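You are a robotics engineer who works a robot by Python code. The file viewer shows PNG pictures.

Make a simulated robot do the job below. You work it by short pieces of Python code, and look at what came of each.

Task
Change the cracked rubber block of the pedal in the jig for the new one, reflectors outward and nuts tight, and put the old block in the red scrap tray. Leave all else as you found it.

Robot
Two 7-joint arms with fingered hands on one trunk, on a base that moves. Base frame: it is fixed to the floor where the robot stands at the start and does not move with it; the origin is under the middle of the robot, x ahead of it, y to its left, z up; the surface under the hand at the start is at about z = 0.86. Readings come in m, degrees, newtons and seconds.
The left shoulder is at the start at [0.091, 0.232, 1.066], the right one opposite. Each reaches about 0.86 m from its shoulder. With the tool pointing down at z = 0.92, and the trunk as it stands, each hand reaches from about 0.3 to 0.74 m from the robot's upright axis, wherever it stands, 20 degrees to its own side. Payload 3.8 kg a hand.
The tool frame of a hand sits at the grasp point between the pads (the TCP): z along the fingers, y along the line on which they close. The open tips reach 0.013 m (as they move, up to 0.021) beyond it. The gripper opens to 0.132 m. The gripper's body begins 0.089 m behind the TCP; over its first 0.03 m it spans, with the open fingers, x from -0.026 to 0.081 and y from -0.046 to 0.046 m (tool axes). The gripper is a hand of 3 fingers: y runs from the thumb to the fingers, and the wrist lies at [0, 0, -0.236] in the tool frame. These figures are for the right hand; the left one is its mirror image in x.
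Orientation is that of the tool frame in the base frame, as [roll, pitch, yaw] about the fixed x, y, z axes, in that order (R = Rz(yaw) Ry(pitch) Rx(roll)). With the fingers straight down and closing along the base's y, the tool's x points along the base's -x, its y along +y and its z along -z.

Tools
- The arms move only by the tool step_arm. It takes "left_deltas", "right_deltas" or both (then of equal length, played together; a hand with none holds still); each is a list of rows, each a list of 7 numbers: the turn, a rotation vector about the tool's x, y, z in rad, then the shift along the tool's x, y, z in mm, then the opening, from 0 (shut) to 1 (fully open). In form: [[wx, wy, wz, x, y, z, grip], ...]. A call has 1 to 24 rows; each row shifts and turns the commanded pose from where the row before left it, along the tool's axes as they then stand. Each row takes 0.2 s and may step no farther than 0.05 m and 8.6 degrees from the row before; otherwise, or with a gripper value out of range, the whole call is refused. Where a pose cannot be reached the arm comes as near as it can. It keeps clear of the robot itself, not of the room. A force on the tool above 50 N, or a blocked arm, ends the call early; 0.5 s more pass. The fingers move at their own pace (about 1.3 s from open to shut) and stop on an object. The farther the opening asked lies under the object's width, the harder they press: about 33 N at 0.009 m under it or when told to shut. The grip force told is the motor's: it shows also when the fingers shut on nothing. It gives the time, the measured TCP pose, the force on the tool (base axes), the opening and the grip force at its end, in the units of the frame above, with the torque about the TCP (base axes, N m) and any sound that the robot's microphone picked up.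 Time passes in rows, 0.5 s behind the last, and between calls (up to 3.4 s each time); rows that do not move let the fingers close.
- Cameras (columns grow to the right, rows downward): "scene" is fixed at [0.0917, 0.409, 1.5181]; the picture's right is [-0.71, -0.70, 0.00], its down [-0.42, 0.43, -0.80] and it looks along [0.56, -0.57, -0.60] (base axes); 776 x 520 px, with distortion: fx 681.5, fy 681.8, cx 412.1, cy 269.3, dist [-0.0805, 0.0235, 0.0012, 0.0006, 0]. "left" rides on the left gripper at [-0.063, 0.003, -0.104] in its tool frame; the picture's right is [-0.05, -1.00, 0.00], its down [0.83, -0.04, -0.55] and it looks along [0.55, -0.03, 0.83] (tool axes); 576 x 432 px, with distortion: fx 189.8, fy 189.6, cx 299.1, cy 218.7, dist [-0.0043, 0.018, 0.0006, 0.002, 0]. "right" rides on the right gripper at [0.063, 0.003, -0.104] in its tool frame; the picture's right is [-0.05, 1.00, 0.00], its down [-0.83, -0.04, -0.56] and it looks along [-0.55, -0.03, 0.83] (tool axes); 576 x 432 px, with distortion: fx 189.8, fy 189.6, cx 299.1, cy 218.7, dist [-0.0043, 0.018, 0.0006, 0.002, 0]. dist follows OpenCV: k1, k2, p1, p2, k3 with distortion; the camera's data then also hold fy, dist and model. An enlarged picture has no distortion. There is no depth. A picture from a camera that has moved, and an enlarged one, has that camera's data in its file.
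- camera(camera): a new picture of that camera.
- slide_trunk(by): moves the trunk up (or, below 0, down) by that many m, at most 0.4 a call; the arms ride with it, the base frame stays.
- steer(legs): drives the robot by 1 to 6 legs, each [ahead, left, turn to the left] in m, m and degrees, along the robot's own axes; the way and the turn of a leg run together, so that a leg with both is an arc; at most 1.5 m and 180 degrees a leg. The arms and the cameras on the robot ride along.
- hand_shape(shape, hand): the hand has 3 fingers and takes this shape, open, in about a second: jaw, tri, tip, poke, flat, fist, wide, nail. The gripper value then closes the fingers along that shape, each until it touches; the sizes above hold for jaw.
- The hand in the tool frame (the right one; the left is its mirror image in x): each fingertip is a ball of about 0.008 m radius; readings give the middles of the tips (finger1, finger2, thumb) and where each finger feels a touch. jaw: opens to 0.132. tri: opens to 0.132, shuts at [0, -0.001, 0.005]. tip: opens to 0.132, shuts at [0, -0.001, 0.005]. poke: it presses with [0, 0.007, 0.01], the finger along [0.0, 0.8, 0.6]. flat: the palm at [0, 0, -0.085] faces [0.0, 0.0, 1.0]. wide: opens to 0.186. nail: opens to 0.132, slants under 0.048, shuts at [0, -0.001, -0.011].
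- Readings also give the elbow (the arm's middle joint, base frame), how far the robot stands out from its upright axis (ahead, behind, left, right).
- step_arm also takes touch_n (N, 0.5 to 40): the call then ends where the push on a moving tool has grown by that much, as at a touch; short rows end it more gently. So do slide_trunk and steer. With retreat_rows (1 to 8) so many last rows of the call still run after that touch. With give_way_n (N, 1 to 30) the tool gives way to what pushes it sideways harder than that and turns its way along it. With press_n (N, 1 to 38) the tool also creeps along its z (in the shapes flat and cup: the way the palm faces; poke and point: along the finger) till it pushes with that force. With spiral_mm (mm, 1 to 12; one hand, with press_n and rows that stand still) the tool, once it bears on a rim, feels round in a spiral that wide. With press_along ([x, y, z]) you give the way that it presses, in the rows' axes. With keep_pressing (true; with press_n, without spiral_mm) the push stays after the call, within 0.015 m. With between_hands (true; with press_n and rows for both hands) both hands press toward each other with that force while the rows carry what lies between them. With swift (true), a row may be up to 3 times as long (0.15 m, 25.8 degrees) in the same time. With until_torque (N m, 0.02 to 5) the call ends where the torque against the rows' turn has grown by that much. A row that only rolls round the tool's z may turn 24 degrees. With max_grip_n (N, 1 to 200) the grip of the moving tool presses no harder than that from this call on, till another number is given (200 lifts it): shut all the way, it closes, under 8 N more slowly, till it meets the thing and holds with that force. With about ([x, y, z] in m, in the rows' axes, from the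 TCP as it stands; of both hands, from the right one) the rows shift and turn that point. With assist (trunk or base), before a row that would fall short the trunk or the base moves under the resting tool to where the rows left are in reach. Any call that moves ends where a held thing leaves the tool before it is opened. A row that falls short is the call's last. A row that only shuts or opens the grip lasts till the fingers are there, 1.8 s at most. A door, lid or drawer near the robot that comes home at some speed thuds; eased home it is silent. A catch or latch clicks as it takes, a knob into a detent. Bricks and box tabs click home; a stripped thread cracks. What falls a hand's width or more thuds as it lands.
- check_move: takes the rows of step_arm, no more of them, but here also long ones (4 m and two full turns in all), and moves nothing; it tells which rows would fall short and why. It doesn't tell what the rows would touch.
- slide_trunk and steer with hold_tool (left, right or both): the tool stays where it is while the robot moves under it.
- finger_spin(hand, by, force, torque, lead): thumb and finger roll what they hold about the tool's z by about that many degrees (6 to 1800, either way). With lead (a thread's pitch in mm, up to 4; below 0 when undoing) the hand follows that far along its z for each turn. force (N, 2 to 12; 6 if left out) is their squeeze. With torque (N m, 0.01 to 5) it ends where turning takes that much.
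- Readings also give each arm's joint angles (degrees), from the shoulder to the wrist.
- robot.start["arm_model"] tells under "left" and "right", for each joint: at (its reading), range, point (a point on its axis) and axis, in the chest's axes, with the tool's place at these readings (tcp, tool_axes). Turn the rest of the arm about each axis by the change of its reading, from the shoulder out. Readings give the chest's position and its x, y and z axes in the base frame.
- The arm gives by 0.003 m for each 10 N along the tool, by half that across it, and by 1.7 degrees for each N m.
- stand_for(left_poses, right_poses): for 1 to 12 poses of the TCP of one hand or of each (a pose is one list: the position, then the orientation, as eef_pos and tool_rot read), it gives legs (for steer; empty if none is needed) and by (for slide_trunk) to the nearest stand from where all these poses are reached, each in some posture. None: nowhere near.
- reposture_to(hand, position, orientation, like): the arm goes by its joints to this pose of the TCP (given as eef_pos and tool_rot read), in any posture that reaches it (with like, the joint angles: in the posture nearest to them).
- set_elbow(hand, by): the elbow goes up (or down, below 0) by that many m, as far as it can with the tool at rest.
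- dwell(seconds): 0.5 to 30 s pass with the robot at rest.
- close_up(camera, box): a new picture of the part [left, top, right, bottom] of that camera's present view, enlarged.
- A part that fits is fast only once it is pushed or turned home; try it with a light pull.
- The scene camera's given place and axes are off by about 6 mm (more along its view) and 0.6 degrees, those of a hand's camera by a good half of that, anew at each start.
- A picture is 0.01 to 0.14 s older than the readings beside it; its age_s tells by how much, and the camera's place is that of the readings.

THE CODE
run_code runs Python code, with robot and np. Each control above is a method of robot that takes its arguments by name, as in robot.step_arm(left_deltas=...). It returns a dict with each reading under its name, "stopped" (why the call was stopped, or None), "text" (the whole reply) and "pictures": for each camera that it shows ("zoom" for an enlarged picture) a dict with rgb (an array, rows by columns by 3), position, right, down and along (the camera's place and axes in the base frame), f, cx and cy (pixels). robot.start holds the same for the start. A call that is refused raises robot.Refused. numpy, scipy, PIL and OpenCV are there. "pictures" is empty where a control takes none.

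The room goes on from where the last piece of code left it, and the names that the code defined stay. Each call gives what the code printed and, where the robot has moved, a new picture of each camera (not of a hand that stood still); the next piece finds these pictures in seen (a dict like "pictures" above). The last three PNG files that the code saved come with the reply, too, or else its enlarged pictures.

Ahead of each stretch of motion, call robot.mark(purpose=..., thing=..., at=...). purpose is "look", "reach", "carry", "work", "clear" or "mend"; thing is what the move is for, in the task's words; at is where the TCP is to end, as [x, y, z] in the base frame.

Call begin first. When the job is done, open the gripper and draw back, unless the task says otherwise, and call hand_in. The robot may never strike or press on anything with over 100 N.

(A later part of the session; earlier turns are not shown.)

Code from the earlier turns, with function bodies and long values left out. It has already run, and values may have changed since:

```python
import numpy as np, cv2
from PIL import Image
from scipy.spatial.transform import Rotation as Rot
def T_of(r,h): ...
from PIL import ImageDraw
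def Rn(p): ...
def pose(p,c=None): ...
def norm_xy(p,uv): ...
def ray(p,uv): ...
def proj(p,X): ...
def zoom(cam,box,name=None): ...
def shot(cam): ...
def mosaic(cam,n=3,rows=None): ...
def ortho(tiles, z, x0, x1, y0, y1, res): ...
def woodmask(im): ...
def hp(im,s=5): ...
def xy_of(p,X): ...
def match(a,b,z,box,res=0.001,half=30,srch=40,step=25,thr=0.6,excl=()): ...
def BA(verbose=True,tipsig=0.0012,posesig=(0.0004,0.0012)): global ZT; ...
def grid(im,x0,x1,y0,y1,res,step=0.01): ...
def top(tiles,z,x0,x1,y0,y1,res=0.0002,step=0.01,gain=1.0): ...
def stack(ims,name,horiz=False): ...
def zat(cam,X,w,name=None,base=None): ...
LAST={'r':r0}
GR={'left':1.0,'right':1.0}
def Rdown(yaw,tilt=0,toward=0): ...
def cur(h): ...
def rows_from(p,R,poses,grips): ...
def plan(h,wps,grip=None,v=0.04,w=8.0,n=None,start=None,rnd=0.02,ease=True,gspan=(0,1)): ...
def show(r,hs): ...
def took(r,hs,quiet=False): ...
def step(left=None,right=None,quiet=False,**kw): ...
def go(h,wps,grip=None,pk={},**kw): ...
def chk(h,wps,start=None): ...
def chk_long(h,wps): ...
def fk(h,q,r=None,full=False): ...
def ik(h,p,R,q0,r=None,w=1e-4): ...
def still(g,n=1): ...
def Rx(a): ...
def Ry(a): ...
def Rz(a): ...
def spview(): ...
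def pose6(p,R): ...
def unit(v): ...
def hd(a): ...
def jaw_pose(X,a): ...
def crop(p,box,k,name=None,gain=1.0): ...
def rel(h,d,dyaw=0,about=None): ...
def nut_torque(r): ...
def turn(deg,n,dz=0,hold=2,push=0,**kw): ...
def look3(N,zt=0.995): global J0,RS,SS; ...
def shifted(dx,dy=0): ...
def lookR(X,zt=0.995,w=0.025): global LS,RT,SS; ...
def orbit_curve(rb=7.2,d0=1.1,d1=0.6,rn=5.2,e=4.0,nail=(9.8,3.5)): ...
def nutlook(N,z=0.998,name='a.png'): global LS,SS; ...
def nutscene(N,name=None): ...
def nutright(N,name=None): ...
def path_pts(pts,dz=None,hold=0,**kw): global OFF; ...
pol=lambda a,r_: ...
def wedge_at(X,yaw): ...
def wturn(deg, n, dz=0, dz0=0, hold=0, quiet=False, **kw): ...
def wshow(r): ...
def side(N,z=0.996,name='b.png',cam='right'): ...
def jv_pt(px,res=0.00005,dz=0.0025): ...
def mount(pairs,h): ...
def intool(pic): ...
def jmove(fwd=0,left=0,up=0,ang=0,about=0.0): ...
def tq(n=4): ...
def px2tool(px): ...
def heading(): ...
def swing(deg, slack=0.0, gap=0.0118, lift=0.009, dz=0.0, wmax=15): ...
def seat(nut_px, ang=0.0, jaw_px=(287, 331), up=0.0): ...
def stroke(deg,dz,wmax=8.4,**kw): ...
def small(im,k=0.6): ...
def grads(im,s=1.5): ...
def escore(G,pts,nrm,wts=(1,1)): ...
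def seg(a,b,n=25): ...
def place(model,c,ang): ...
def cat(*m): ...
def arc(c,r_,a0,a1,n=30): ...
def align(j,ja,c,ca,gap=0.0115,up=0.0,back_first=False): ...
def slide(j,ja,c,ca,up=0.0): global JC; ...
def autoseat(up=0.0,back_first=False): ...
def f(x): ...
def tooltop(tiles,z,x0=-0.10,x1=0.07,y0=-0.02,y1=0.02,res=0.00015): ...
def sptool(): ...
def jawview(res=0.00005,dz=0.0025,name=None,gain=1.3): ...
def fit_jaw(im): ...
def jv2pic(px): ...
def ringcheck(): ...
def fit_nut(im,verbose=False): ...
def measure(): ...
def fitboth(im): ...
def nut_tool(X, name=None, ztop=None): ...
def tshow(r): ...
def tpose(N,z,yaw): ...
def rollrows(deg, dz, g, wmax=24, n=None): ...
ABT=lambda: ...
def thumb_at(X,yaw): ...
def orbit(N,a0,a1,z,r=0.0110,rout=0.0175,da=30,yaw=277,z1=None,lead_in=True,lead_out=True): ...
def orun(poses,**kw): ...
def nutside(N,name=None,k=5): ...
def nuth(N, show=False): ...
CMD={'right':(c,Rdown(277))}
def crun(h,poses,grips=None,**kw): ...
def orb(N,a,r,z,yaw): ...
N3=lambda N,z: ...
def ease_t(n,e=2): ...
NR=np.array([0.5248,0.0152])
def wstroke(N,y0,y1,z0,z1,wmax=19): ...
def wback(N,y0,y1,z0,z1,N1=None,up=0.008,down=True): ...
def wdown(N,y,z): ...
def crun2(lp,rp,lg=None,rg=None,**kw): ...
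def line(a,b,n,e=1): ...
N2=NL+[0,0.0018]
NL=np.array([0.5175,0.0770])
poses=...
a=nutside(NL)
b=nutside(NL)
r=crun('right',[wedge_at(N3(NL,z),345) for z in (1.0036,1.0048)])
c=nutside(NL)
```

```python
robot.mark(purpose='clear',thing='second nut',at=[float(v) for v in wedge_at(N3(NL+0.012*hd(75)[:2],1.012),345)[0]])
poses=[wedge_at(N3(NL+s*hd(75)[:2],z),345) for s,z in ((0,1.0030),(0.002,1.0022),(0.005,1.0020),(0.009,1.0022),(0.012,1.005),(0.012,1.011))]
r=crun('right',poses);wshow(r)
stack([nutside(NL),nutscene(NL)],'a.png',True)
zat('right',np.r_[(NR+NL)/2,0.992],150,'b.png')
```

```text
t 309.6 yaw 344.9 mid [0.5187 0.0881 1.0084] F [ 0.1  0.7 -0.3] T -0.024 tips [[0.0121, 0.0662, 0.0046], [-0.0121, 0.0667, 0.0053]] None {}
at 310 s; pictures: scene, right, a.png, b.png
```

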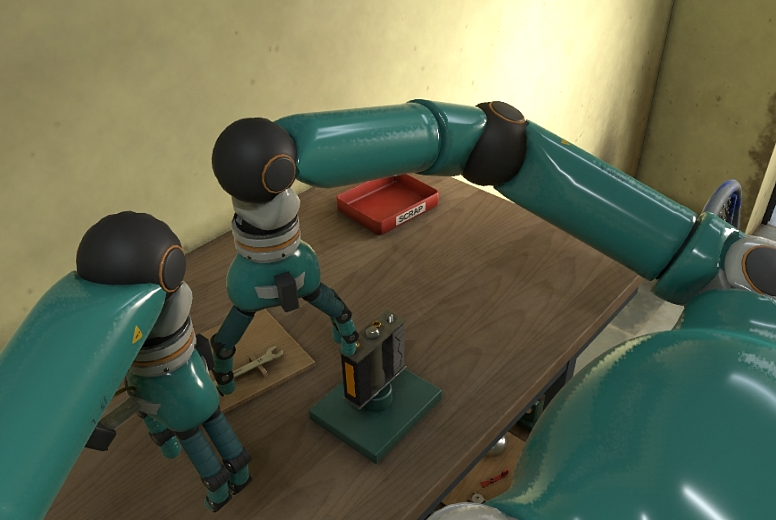

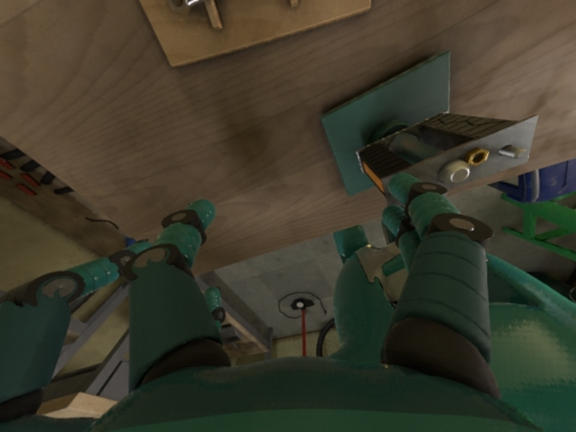

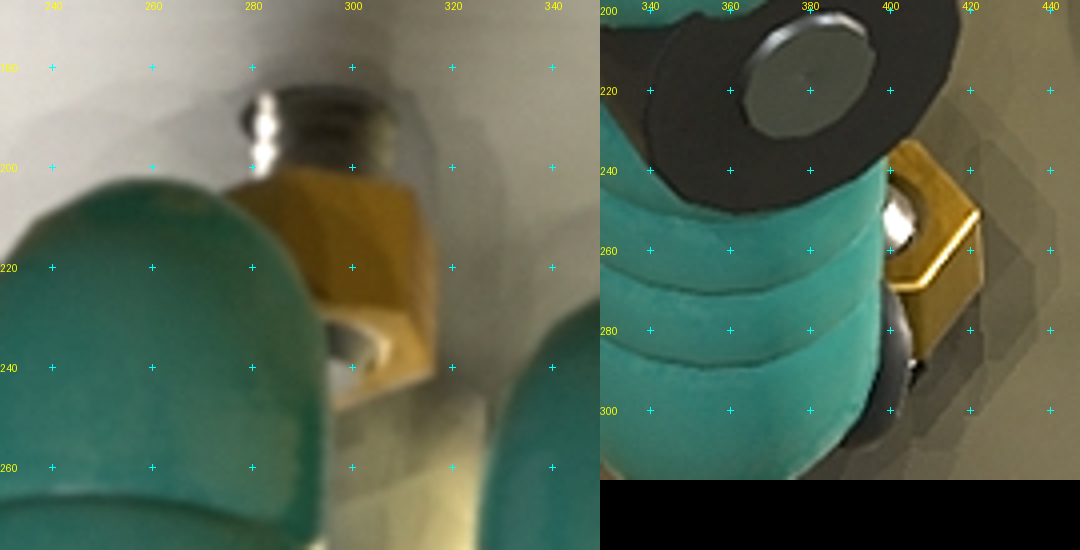

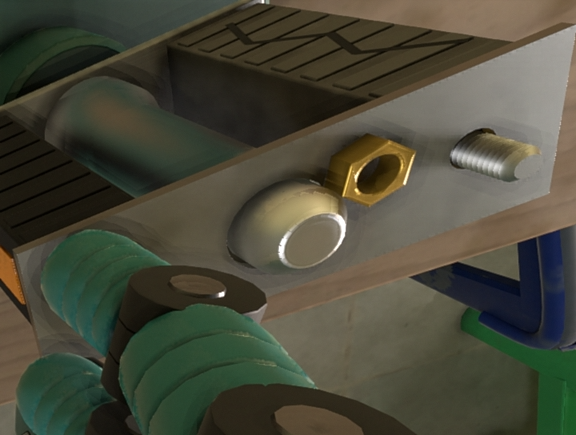

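```python
PC=(NR+NL)/2;print(PC,np.linalg.norm(NL-NR),np.degrees(np.arctan2(*(NL-NR)[::-1])))
q0=LAST['r']['right_joint angles'];print(q0)
NB=np.array([0.7804,0.2109])
for T in (35,45,55):
    print('tilt',T)
    q=q0
    for nm,p,R in (('wait',N3(NR,0.968)-0.08*Rdown(277,T,97)[:,2],Rdown(277,T,97)),('old',N3(NR,0.968),Rdown(277,T,97)),('up',N3(NR,1.065),Rdown(277,T,97)),('tray',[0.85,-0.29,0.885],Rdown(180,50,0)),('new',N3(NB,0.923),Rdown(227,T,47)),('newup',N3(NB,1.0),Rdown(227,T,47))):
        s=ik('right',np.array(p),R,q);q=s[0];print('  ',nm,s)
```

```text
[0.5212 0.0461] 0.062229655309988675 96.73673118219611
[139.9, 17.9, -64.9, 74.0, 106.3, -103.9, -164.1]
tilt 35
   wait (array([ 122.,   73.,  -58.,  118.,  125.,  -72., -109.]), 0.0, array([ 0.462, -0.438,  1.14 ]))
   old (array([ 119.,   66.,  -63.,  122.,  114.,  -63., -103.]), 0.0, array([ 0.49 , -0.41 ,  1.116]))
   up (array([ 128.,   65.,  -58.,  113.,  124.,  -73., -103.]), 0.0, array([ 0.487, -0.396,  1.158]))
   tray (array([ 92.,  76., -58.,  99.,  49., -57., -33.]), 0.0, array([ 0.438, -0.48 ,  1.037]))
   new (array([120.,  14., -59.,  54.,  69., -69., -71.]), 0.0, array([ 0.537, -0.14 ,  1.058]))
   newup (array([128.,  13., -56.,  47.,  73., -75., -75.]), 0.0, array([ 0.528, -0.125,  1.104]))
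tilt 45
   wait (array([ 116.,   81.,  -59.,  122.,  131.,  -61., -119.]), 0.0, array([ 0.432, -0.473,  1.125]))
   old (array([ 115.,   72.,  -65.,  125.,  118.,  -51., -111.]), 0.0, array([ 0.471, -0.439,  1.107]))
   up (array([ 124.,   71.,  -59.,  117.,  128.,  -61., -109.]), 0.0, array([ 0.469, -0.427,  1.147]))
   tray (array([ 92.,  76., -59.,  99.,  49., -57., -32.]), 0.0, array([ 0.438, -0.48 ,  1.04 ]))
   new (array([117.,  21., -63.,  68.,  63., -59., -61.]), 0.0, array([ 0.546, -0.181,  1.044]))
   newup (array([124.,  21., -59.,  65.,  69., -65., -65.]), 0.0, array([ 0.543, -0.172,  1.086]))
tilt 55
   wait (array([  77.,   58.,  -11.,  122.,  114.,  -80., -110.]), 0.0, array([ 0.456, -0.443,  0.952]))
   old (array([  78.,   50.,  -21.,  125.,  101.,  -74., -105.]), 0.0, array([ 0.474, -0.404,  0.924]))
   up (array([ 93.,  51., -18., 120., 109., -80., -98.]), 0.0, array([ 0.507, -0.385,  0.99 ]))
   tray (array([ 71.,  58., -20.,  98.,  38., -74., -52.]), 0.0, array([ 0.44 , -0.447,  0.925]))
   new (array([ 99.,  14., -40.,  77.,  38., -64., -68.]), 0.0, array([ 0.527, -0.178,  0.943]))
   newup (array([107.,  14., -37.,  75.,  43., -70., -69.]), 0.0, array([ 0.538, -0.168,  0.99 ]))
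at 310 s; pictures: none, as the robot has not moved
```

```python
PA=96.8;TB=45
RB=Rdown(PA+180,TB,PA);WAIT=(N3(NR,0.968)-0.085*RB[:,2],RB)
def poses_of(start,wps,n,rnd=0.02,v=0.04,w=8.0):
    rows=plan('right',wps,None,n=n,start=start,rnd=rnd,v=v,w=w);p,R=start;out=[]
    for r_ in rows:
        p=p+R@np.array(r_[3:6])*1e-3;R=R@Rot.from_rotvec(r_[:3]).as_matrix();out.append((p,R))
    return out
def ramp(g0,g1,n,a=0,b=1): return [float(g0+(g1-g0)*np.clip(((i+1)/n-a)/(b-a),0,1)) for i in range(n)]
def maxstep(start,ps):
    a=[start]+list(ps);return max(np.linalg.norm(a[i+1][0]-a[i][0]) for i in range(len(ps))).round(3),max(np.degrees(Rot.from_matrix(a[i][1].T@a[i+1][1]).magnitude()) for i in range(len(ps))).round(1)
CMD['right']=cur('right');CMD['left']=cur('left')
p,R=CMD['right']
rp=poses_of(CMD['right'],[(p+[0,-0.01,0.028],Rdown(340)),((0.532,0.03,1.05),Rdown(300,10,PA)),WAIT],14)
LG=(N3(PC,1.000),Rdown(PA+180))
lp=[CMD['left']]*3+poses_of(CMD['left'],[(N3(PC+0.06*hd(PA)[:2],1.008),LG[1]),LG],13)
print(maxstep(CMD['right'],rp),maxstep(CMD['left'],lp))
for i in range(16): print(i,(rp[min(i,13)][0]).round(3),lp[i][0].round(3))
print(robot.check_move(right_deltas=rows_from(*CMD['right'],rp,[0.5]*14))['text'])
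```

```text
(np.float64(0.02), np.float64(7.0)) (np.float64(0.021), np.float64(0.1))
0 [0.536 0.146 1.031] [0.494 0.293 1.002]
1 [0.536 0.129 1.042] [0.494 0.293 1.002]
2 [0.535 0.11  1.044] [0.494 0.293 1.002]
3 [0.534 0.091 1.045] [0.495 0.281 1.003]
4 [0.533 0.072 1.047] [0.497 0.26  1.003]
5 [0.533 0.053 1.048] [0.5   0.239 1.004]
6 [0.532 0.034 1.05 ] [0.502 0.218 1.005]
7 [0.532 0.02  1.047] [0.504 0.197 1.005]
8 [0.532 0.008 1.043] [0.506 0.176 1.006]
9 [ 0.532 -0.005  1.04 ] [0.509 0.155 1.006]
10 [ 0.532 -0.017  1.036] [0.511 0.134 1.007]
11 [ 0.532 -0.03   1.032] [0.513 0.113 1.008]
12 [ 0.532 -0.04   1.03 ] [0.516 0.092 1.006]
13 [ 0.532 -0.044  1.028] [0.518 0.071 1.003]
14 [ 0.532 -0.044  1.028] [0.52  0.054 1.001]
15 [ 0.532 -0.044  1.028] [0.521 0.046 1.   ]
every row is in reach
right fingertips at the last pose, as now bent (base frame): [[0.468, -0.056, 1.015], [0.466, -0.04, 1.032], [0.599, -0.033, 1.025]]
at 310 s; pictures: scene
```

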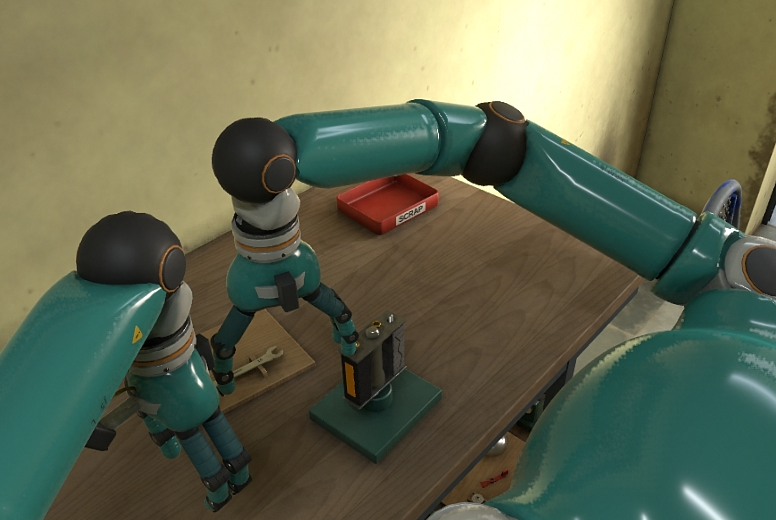

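```python
robot.mark(purpose='reach',thing='top plate of the pedal',at=[float(v) for v in LG[0]])
r=crun2(lp,rp,lg=ramp(GR['left'],0.42,16,0.6,1),rg=ramp(0.88,0.42,14,0,0.6));show(r,['left','right']);print(r['right_elbow'],r['left_elbow'])
def platetop(z,res=0.0001,name=None,w=150,cam='left',xr=0.055,yr=0.036):
    # top view in the left tool's frame on the tool level z (x up the picture: +x is down)
    b=intool(shot(cam));tiles=[]
    for x in (-0.03,0.0,0.03):
        u,v=proj(b,np.array([x,0,z]));ww=w if x<0.01 else 110;hh=ww*0.75
        tiles.append(intool(zoom(cam,[u-ww/2,v-hh/2,u+ww/2,v+hh/2])))
    a=np.arange(-xr,xr,res);c=np.arange(yr,-yr,-res);X=np.stack(np.broadcast_arrays(a[:,None],c[None,:],z),-1);out=np.zeros(X.shape,np.uint8);best=np.full(X.shape[:2],-1e9)
    for t in tiles:
        uv=proj(t,X).astype(np.float32);m=np.minimum(np.minimum(uv[...,0],575-uv[...,0]),np.minimum(uv[...,1],431-uv[...,1]));im=cv2.remap(t['rgb'],uv[...,0],uv[...,1],cv2.INTER_LINEAR);k=m>best;out[k]=im[k];best=np.maximum(best,m)
    im=Image.fromarray(out);d=ImageDraw.Draw(im)
    for k in range(-50,51,10): y=(k*1e-3+xr)/res;d.line([yr/res-4,y,yr/res+4,y],fill=(255,0,0));d.line([yr/res,y-4,yr/res,y+4],fill=(255,0,0));d.text((2,y-5),str(k),fill=(255,255,0))
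    for k in range(-30,31,5): x=(yr-k*1e-3)/res;d.line([x,xr/res-4,x,xr/res+4],fill=(255,0,0));d.text((x-6,2),str(k),fill=(255,255,0))
    if name: im.save(name)
    return im
platetop(cur('left')[0][2]-0.9905,name='a.png');zat('right',N3(PC,0.99),200,'b.png')
```

```text
t 313.2 left [0.522, 0.0432, 0.9985] [-179.9, 0.3, -83.1] F [-0.5, -0.3, -0.7] M [-0.02, 0.0, 0.03] w 0.0566 gf 0.0
t 313.2 right [0.5315, -0.0448, 1.0275] [179.8, 44.9, -83.4] F [-0.6, 0.4, 0.8] M [-0.03, 0.0, -0.01] w 0.0547 gf 0.1
{"left joints allow a turn about the tool's z of": [270.0, -90.0], "right joints allow a turn about the tool's z of": [320.0, -70.0]}
[0.4422, -0.4701, 1.0955] [0.4879, 0.3367, 1.2178]
at 313 s; pictures: scene, right, left, a.png, b.png
```

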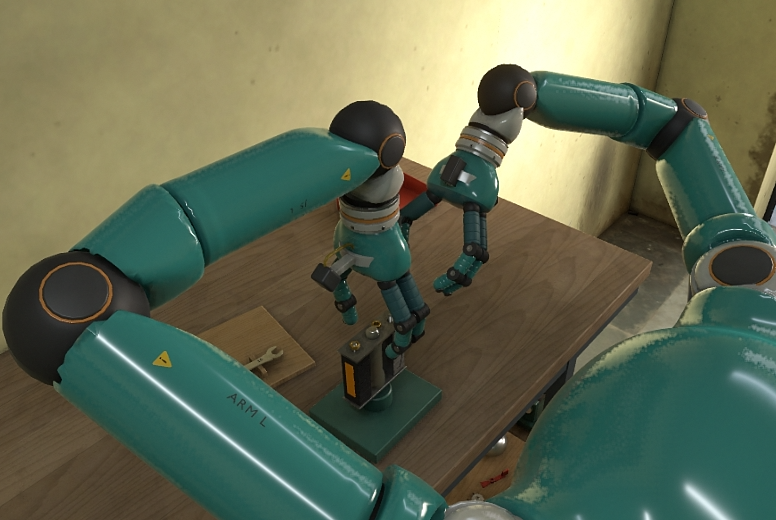

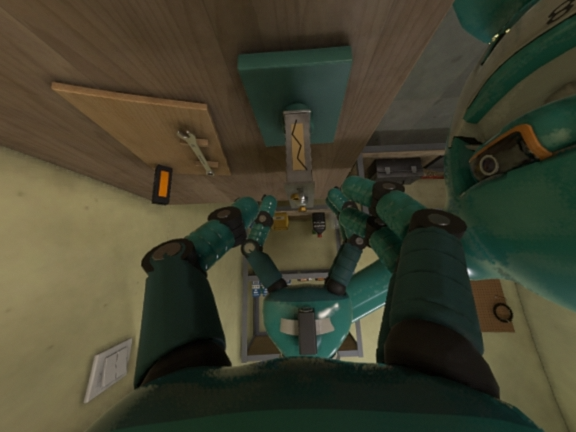

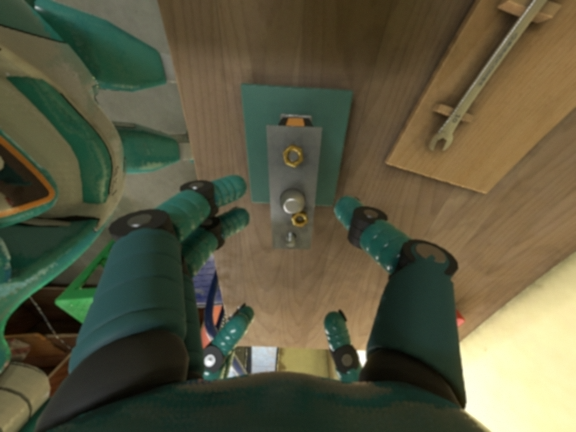

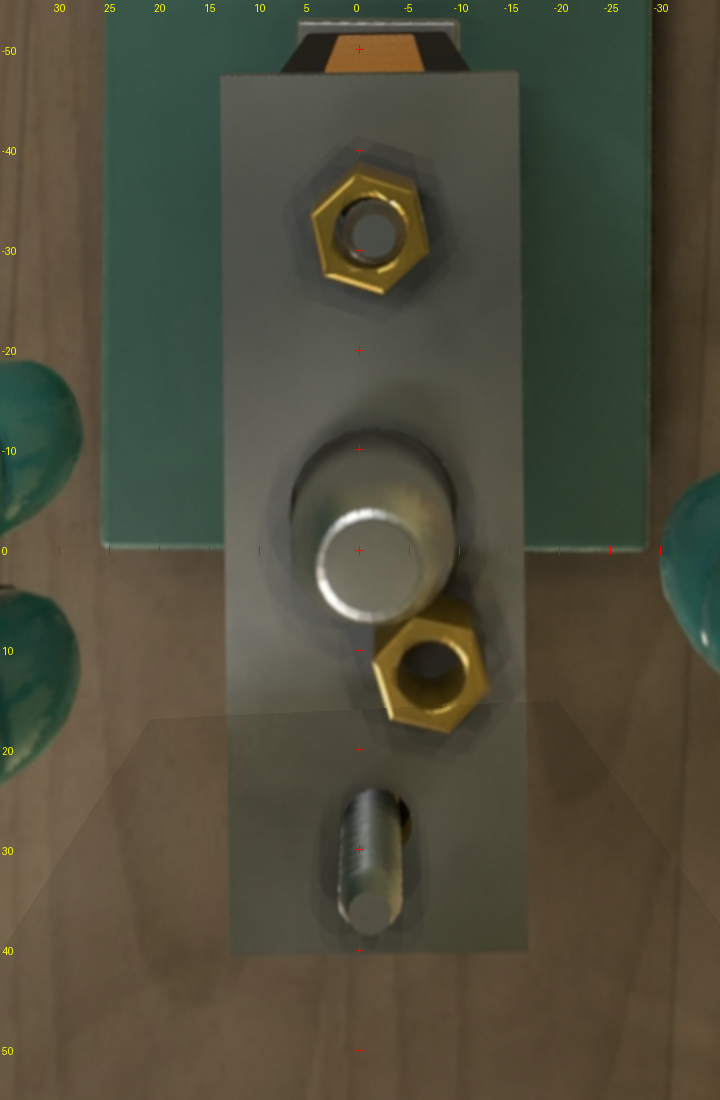

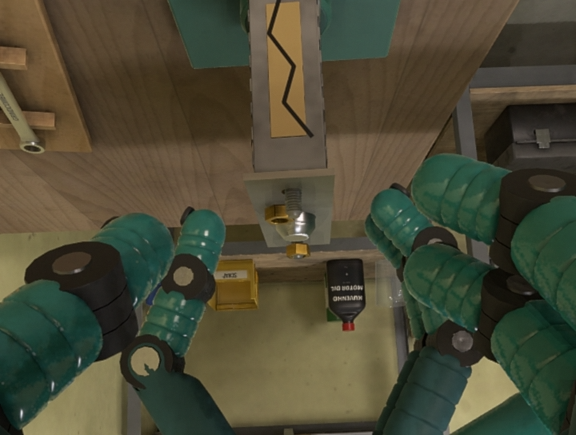

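```python
rows=[[0,0,0,-1.8,-0.7,1.5,0.38],[0,0,0,-1.8,-0.8,2.2,0.33],[0,0,0,-0.6,0,1.3,0.30]]
r=step(left=rows,max_grip_n=5,quiet=True);show(r,['left']);print(r['left_fingertips'])
platetop(cur('left')[0][2]-0.9905,name='a.png');zat('right',N3(PC,0.99),110,'b.png')
```

```text
t 314.3 left [0.5224, 0.0484, 0.9946] [-179.8, 0.2, -83.1] F [-1.2, -0.9, 0.0] M [-0.01, 0.04, -0.01] w 0.0385 gf 0.2
{"left joints allow a turn about the tool's z of": [270.0, -90.0]}
[[-0.0119, 0.0277, 0.0056], [0.0121, 0.0283, 0.0051], [0.0005, -0.0273, 0.0042]]
at 314 s; pictures: scene, left, a.png, b.png
```

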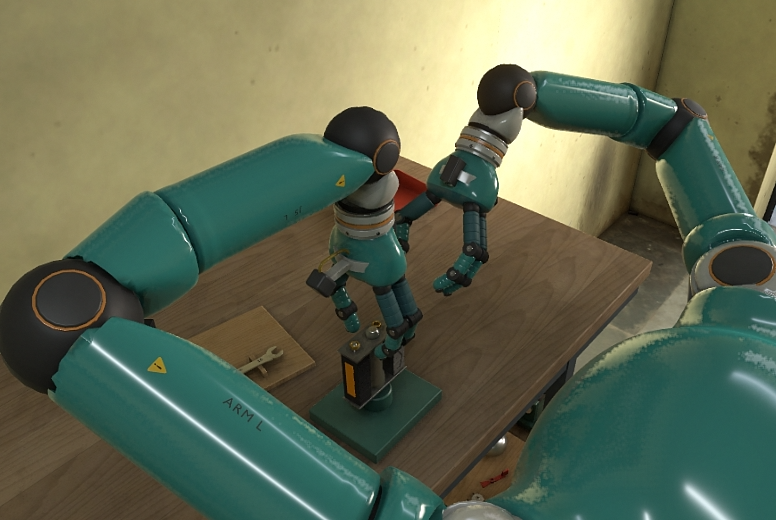

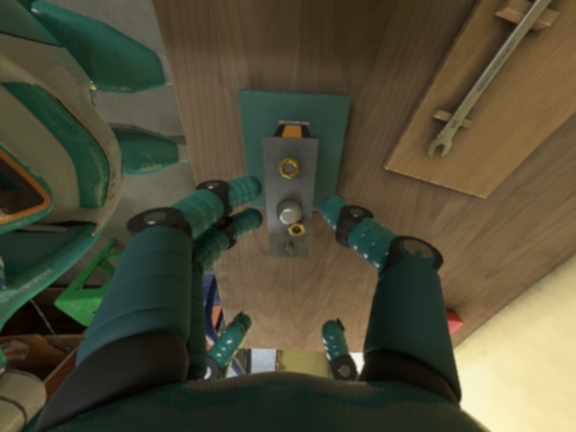

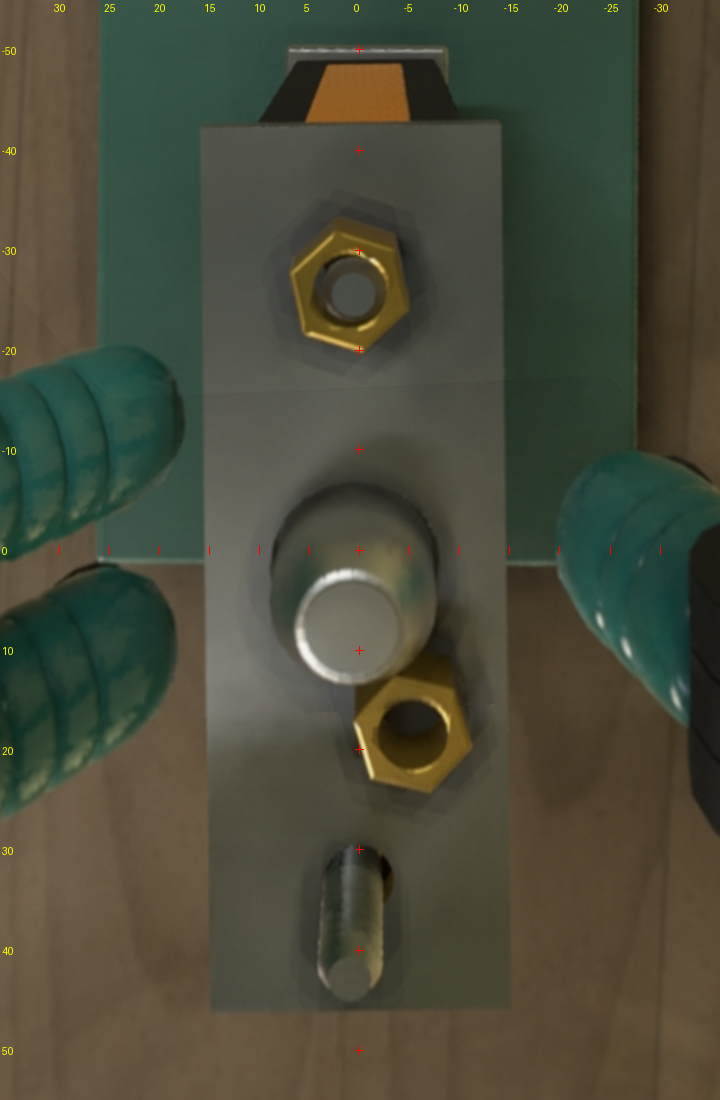

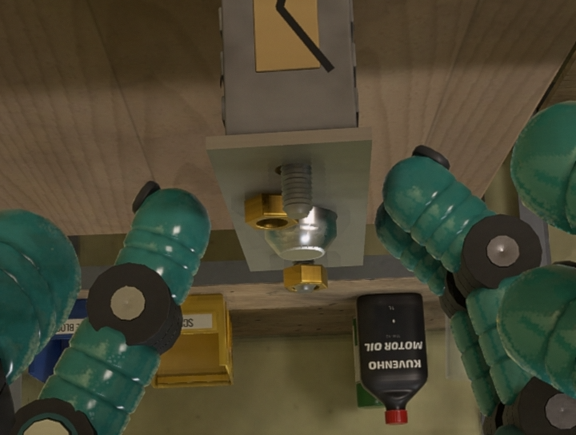

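```python
rows=[[0,0,0,0.5,0.3,0.4,0.26]]+still(0.16)+still(0.16,2)
r=step(left=rows,max_grip_n=5,quiet=True);show(r,['left']);print(r['left_fingertips'],r.get('left_touch'))
platetop(0.003,name='a.png');zat('right',N3(PC,0.99),110,'b.png')
```

```text
t 315.7 left [0.5214, 0.0493, 0.9935] [-179.8, 0.2, -83.2] F [-0.7, -1.2, -0.6] M [0.0, -0.01, -0.01] w 0.0271 gf 5.7
{'left_mean force': [-0.58, -0.41, 0.33], 'left_touch': [[-0.0111, 0.0157, 0.005], [0.0127, 0.0159, 0.0048], [0.0003, -0.0148, 0.0039]], 'right_mean force': [-0.18, -0.44, 0.12], "left joints allow a turn about the tool's z of": [270.0, -90.0]}
[[-0.0126, 0.0215, 0.0055], [0.0116, 0.0221, 0.0052], [0.0005, -0.0212, 0.0039]] [[-0.0111, 0.0157, 0.005], [0.0127, 0.0159, 0.0048], [0.0003, -0.0148, 0.0039]]
at 316 s; pictures: scene, left, a.png, b.png
```

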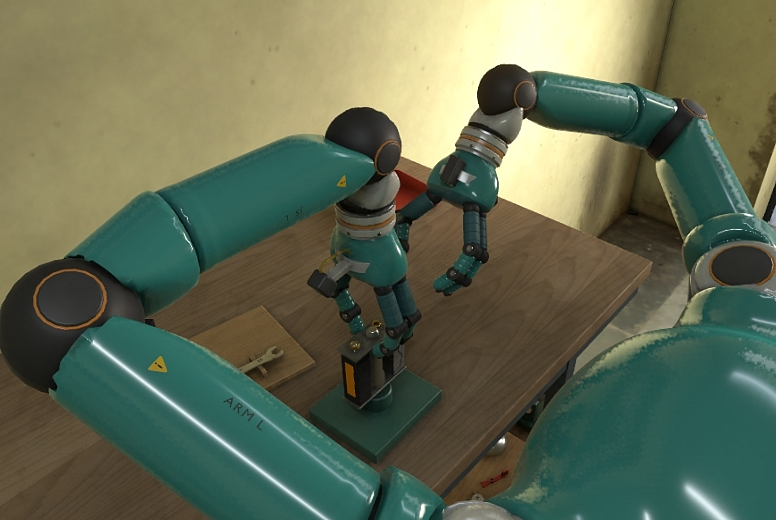

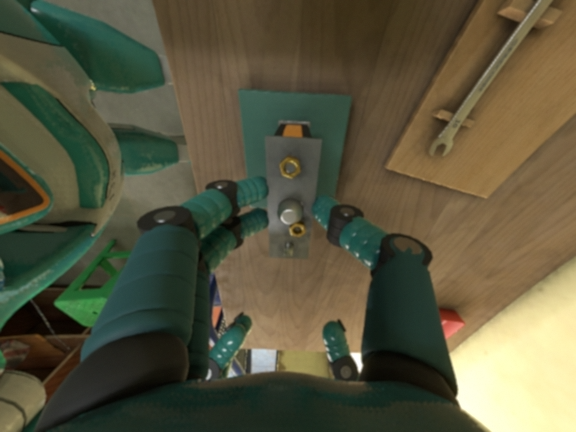

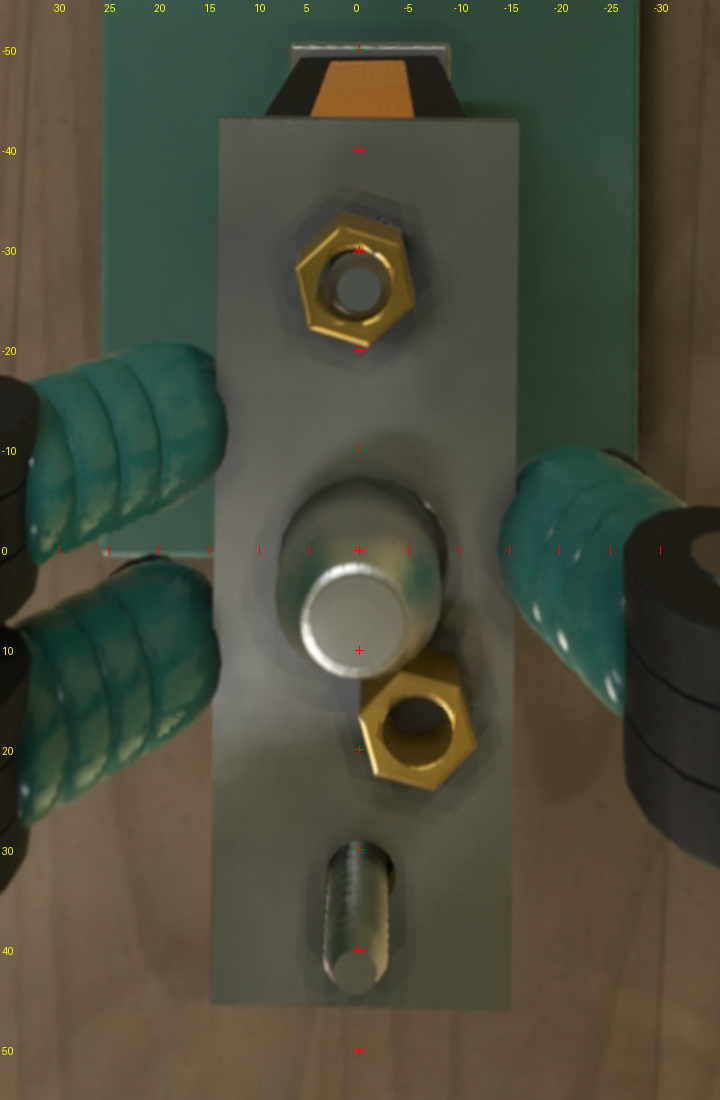

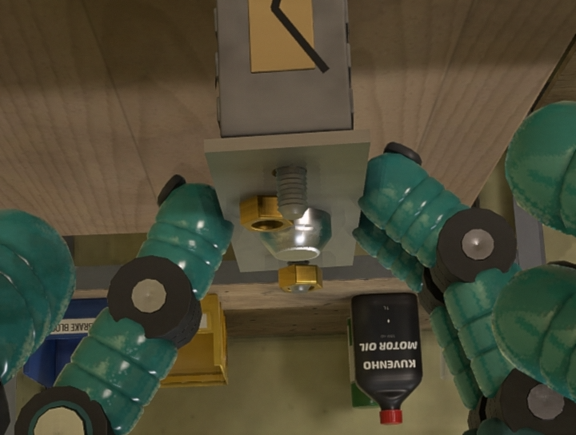

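```python
PG=cur('left');PT0=platetop(0.003);RV0=zat('right',N3(PC,0.99),110)
robot.mark(purpose='carry',thing='top plate of the pedal',at=[float(v) for v in PG[0]+[0,0,0.02]])
rows=still(0.16)+[[0,0,0,0,0,-d,0.16] for d in (0.6,1.2,1.6,1.8,1.8,1.8,1.8,1.8,1.8,1.8,1.8,1.4,0.8)]
r=step(left=rows,max_grip_n=9,touch_n=4,quiet=True);show(r,['left']);print(r['left_fingertips'],r.get('left_touch'))
platetop(0.003,name='a.png');zat('right',N3(PC,1.0),110,'b.png')
```

```text
t 318.8 left [0.5221, 0.0486, 1.0141] [-179.8, 0.2, -83.1] F [-0.1, 0.7, -0.6] M [0.0, 0.02, -0.01] w 0.0255 gf 8.9
{'left_touch': [[-0.0116, 0.0146, 0.0054], [0.0126, 0.0159, 0.0045], [-0.0002, -0.0135, 0.004]], "left joints allow a turn about the tool's z of": [270.0, -90.0]}
[[-0.0119, 0.0219, 0.0049], [0.0116, 0.0221, 0.0052], [0.0005, -0.0212, 0.0039]] [[-0.0116, 0.0146, 0.0054], [0.0126, 0.0159, 0.0045], [-0.0002, -0.0135, 0.004]]
at 319 s; pictures: scene, left, a.png, b.png
```

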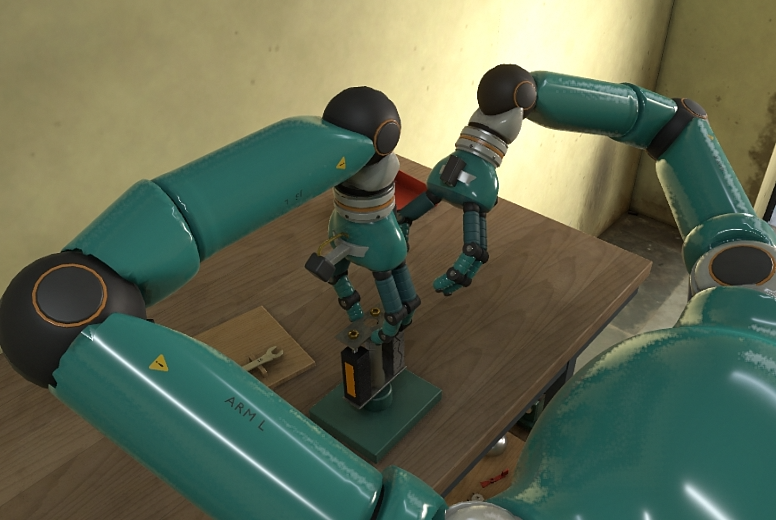

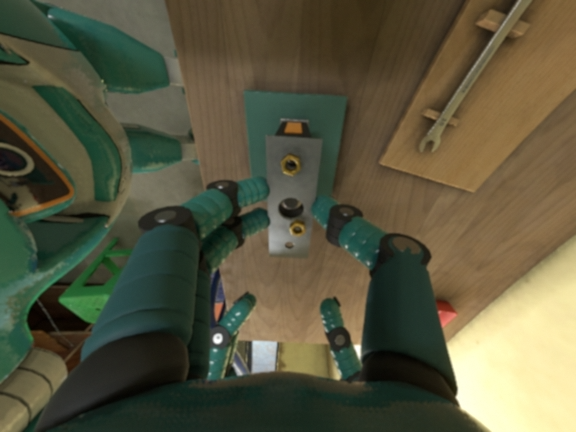

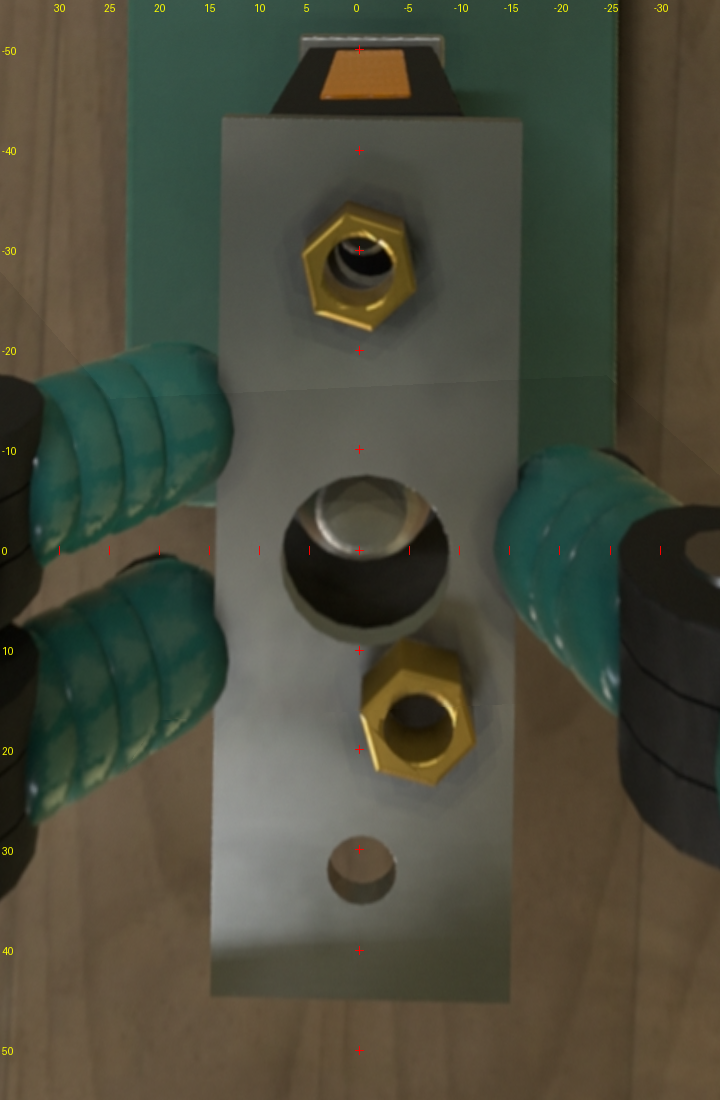

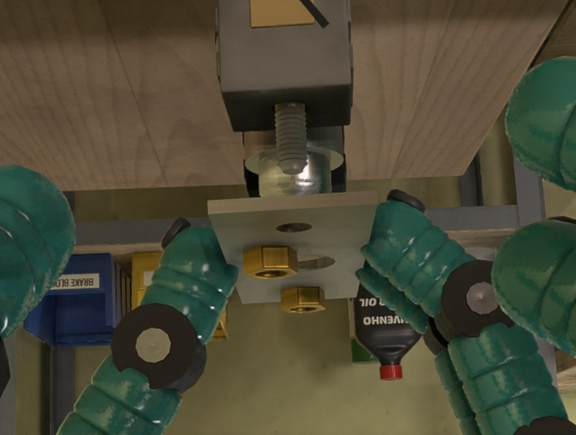

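```python
Z=zat('right',N3(NR,0.975),96,'a.png');Z1=Z
top([Z],0.988,0.50,0.55,-0.01,0.045,res=0.0001,gain=1.3).save('b.png')
print(cur('right'))
```

```text
(array([ 0.5315, -0.0446,  1.0275]), array([[ 0.0814, -0.9931, -0.0846],
       [-0.7036, -0.1174,  0.7008],
       [-0.7059,  0.0025, -0.7083]]))
at 319 s; pictures: a.png, b.png
```

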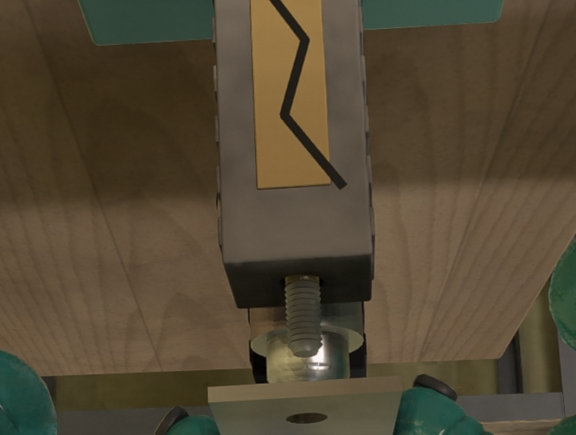

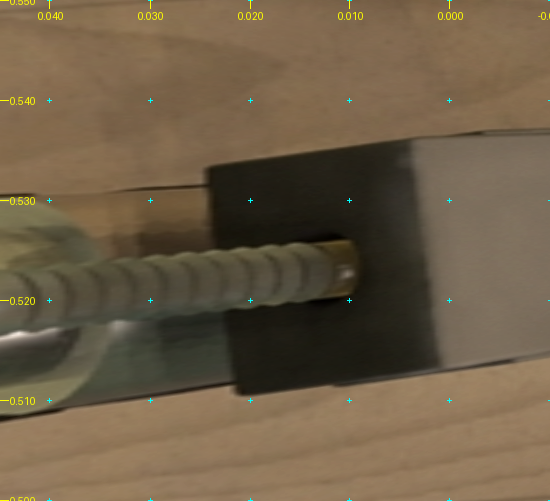

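```python
CMD['left']=cur('left');CMD['right']=cur('right');PL_UP=CMD['left']
OB=np.array([0.5237,0.0140]);RB=Rdown(PA+180,TB,PA)
GO=(N3(OB,0.966)-0.0045*RB[:,2],RB)
ASIDE=(PL_UP[0]+0.08*hd(PA)+[0,0,0.004],PL_UP[1])
sm=lambda n:[0.5-0.5*np.cos(np.pi*(i+1)/n) for i in range(n)]
lp=[(PL_UP[0]+(ASIDE[0]-PL_UP[0])*t,PL_UP[1]) for t in sm(12)]
rp=[CMD['right']]*4+line(CMD['right'],GO,8,2)
robot.mark(purpose='reach',thing='cracked rubber block',at=[float(v) for v in GO[0]])
r=crun2(lp,rp,rg=ramp(0.42,0.33,12,0.6,1));show(r,['left','right']);print(r['right_fingertips'],r['right_elbow'])
platetop(0.003,name='a.png');Z=zat('right',N3(NR,0.97),170,'b.png');zat('scene',N3(NR,0.97),130,'c.png')
```

```text
t 321.7 left [0.5134, 0.128, 1.0188] [-179.8, 0.1, -83.2] F [0.7, -0.4, -1.1] M [0.04, 0.0, -0.02] w 0.0255 gf 8.9
t 321.7 right [0.5263, 0.0119, 0.9688] [-179.7, 45.0, -82.9] F [-0.7, 1.1, 0.4] M [0.02, -0.01, 0.0] w 0.0437 gf 0.0
{'left_touch': [[-0.011, 0.0156, 0.0043], [0.0123, 0.0159, 0.0043], [0.0001, -0.0146, 0.0041]], "left joints allow a turn about the tool's z of": [270.0, -90.0], "right joints allow a turn about the tool's z of": [320.0, -70.0]}
[[0.0124, 0.0307, 0.0047], [-0.012, 0.0306, 0.0056], [-0.0002, -0.0315, 0.0035]] [0.4743, -0.4374, 1.0681]
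at 322 s; pictures: scene, right, left, a.png, b.png, c.png
```

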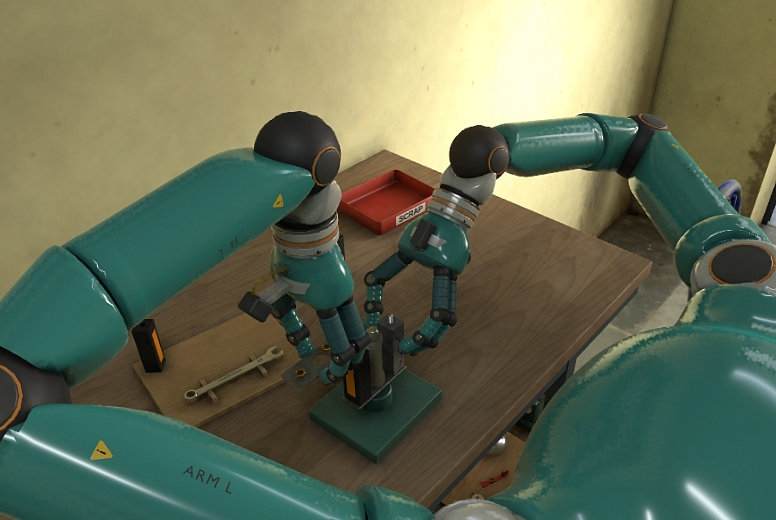

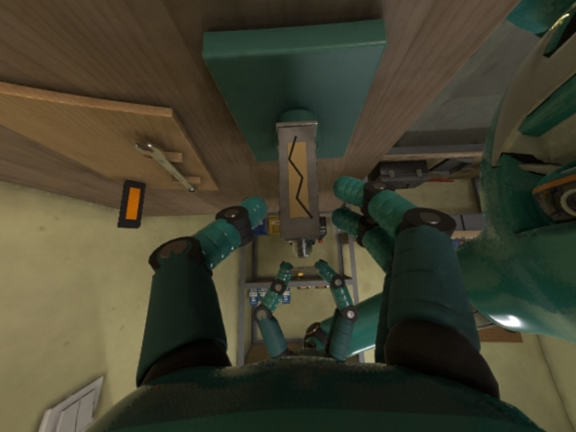

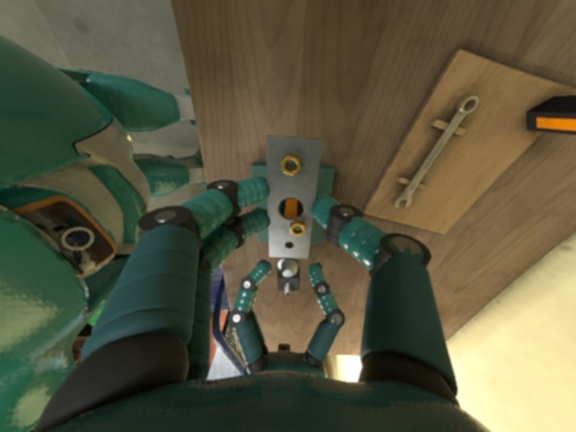

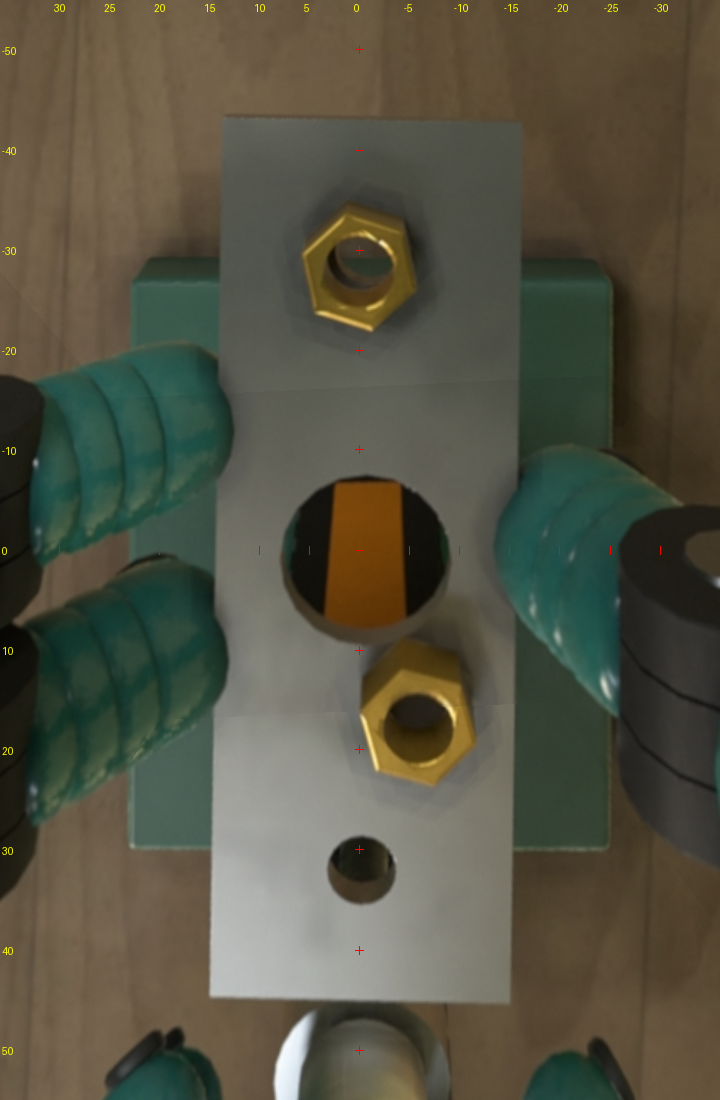

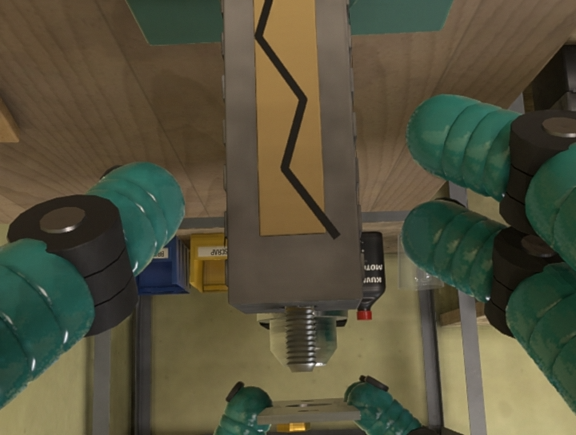

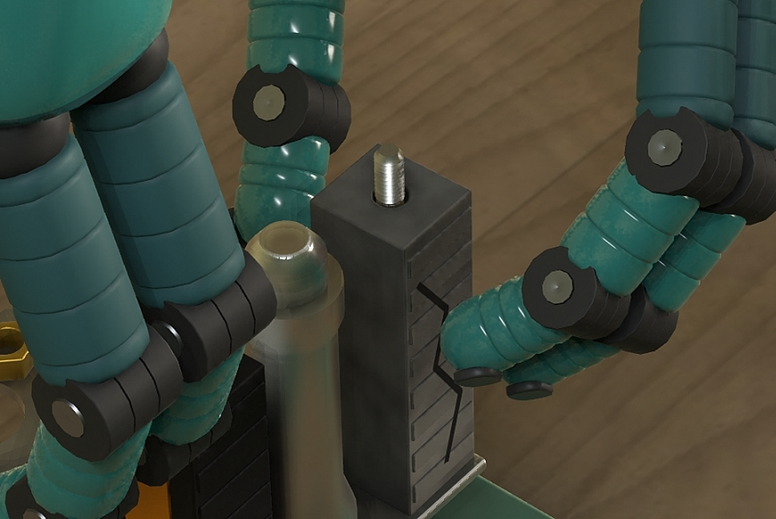

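```python
rows=still(0.24)+still(0.08)+still(0.08,2)
r=step(right=rows,max_grip_n=10,quiet=True);tshow(r)
Z=zat('right',N3(NR,0.96),220,'b.png');zat('scene',N3(NR,0.97),130,'c.png')
```

```text
t 323.5 yaw 277.1 [0.5265, 0.0117, 0.969] F [-0.01, 0.28, -0.01] Mz -0.01 gf 10.3 
    tips [[11.6, 18.2, 4.5], [-11.9, 17.3, 4.9], [0.1, -17.9, 3.4]] touch [[12.6, 11.9, 5.2], [-11.2, 12.2, 4.8], [-0.4, -11.5, 3.0]]
at 324 s; pictures: scene, right, b.png, c.png
```

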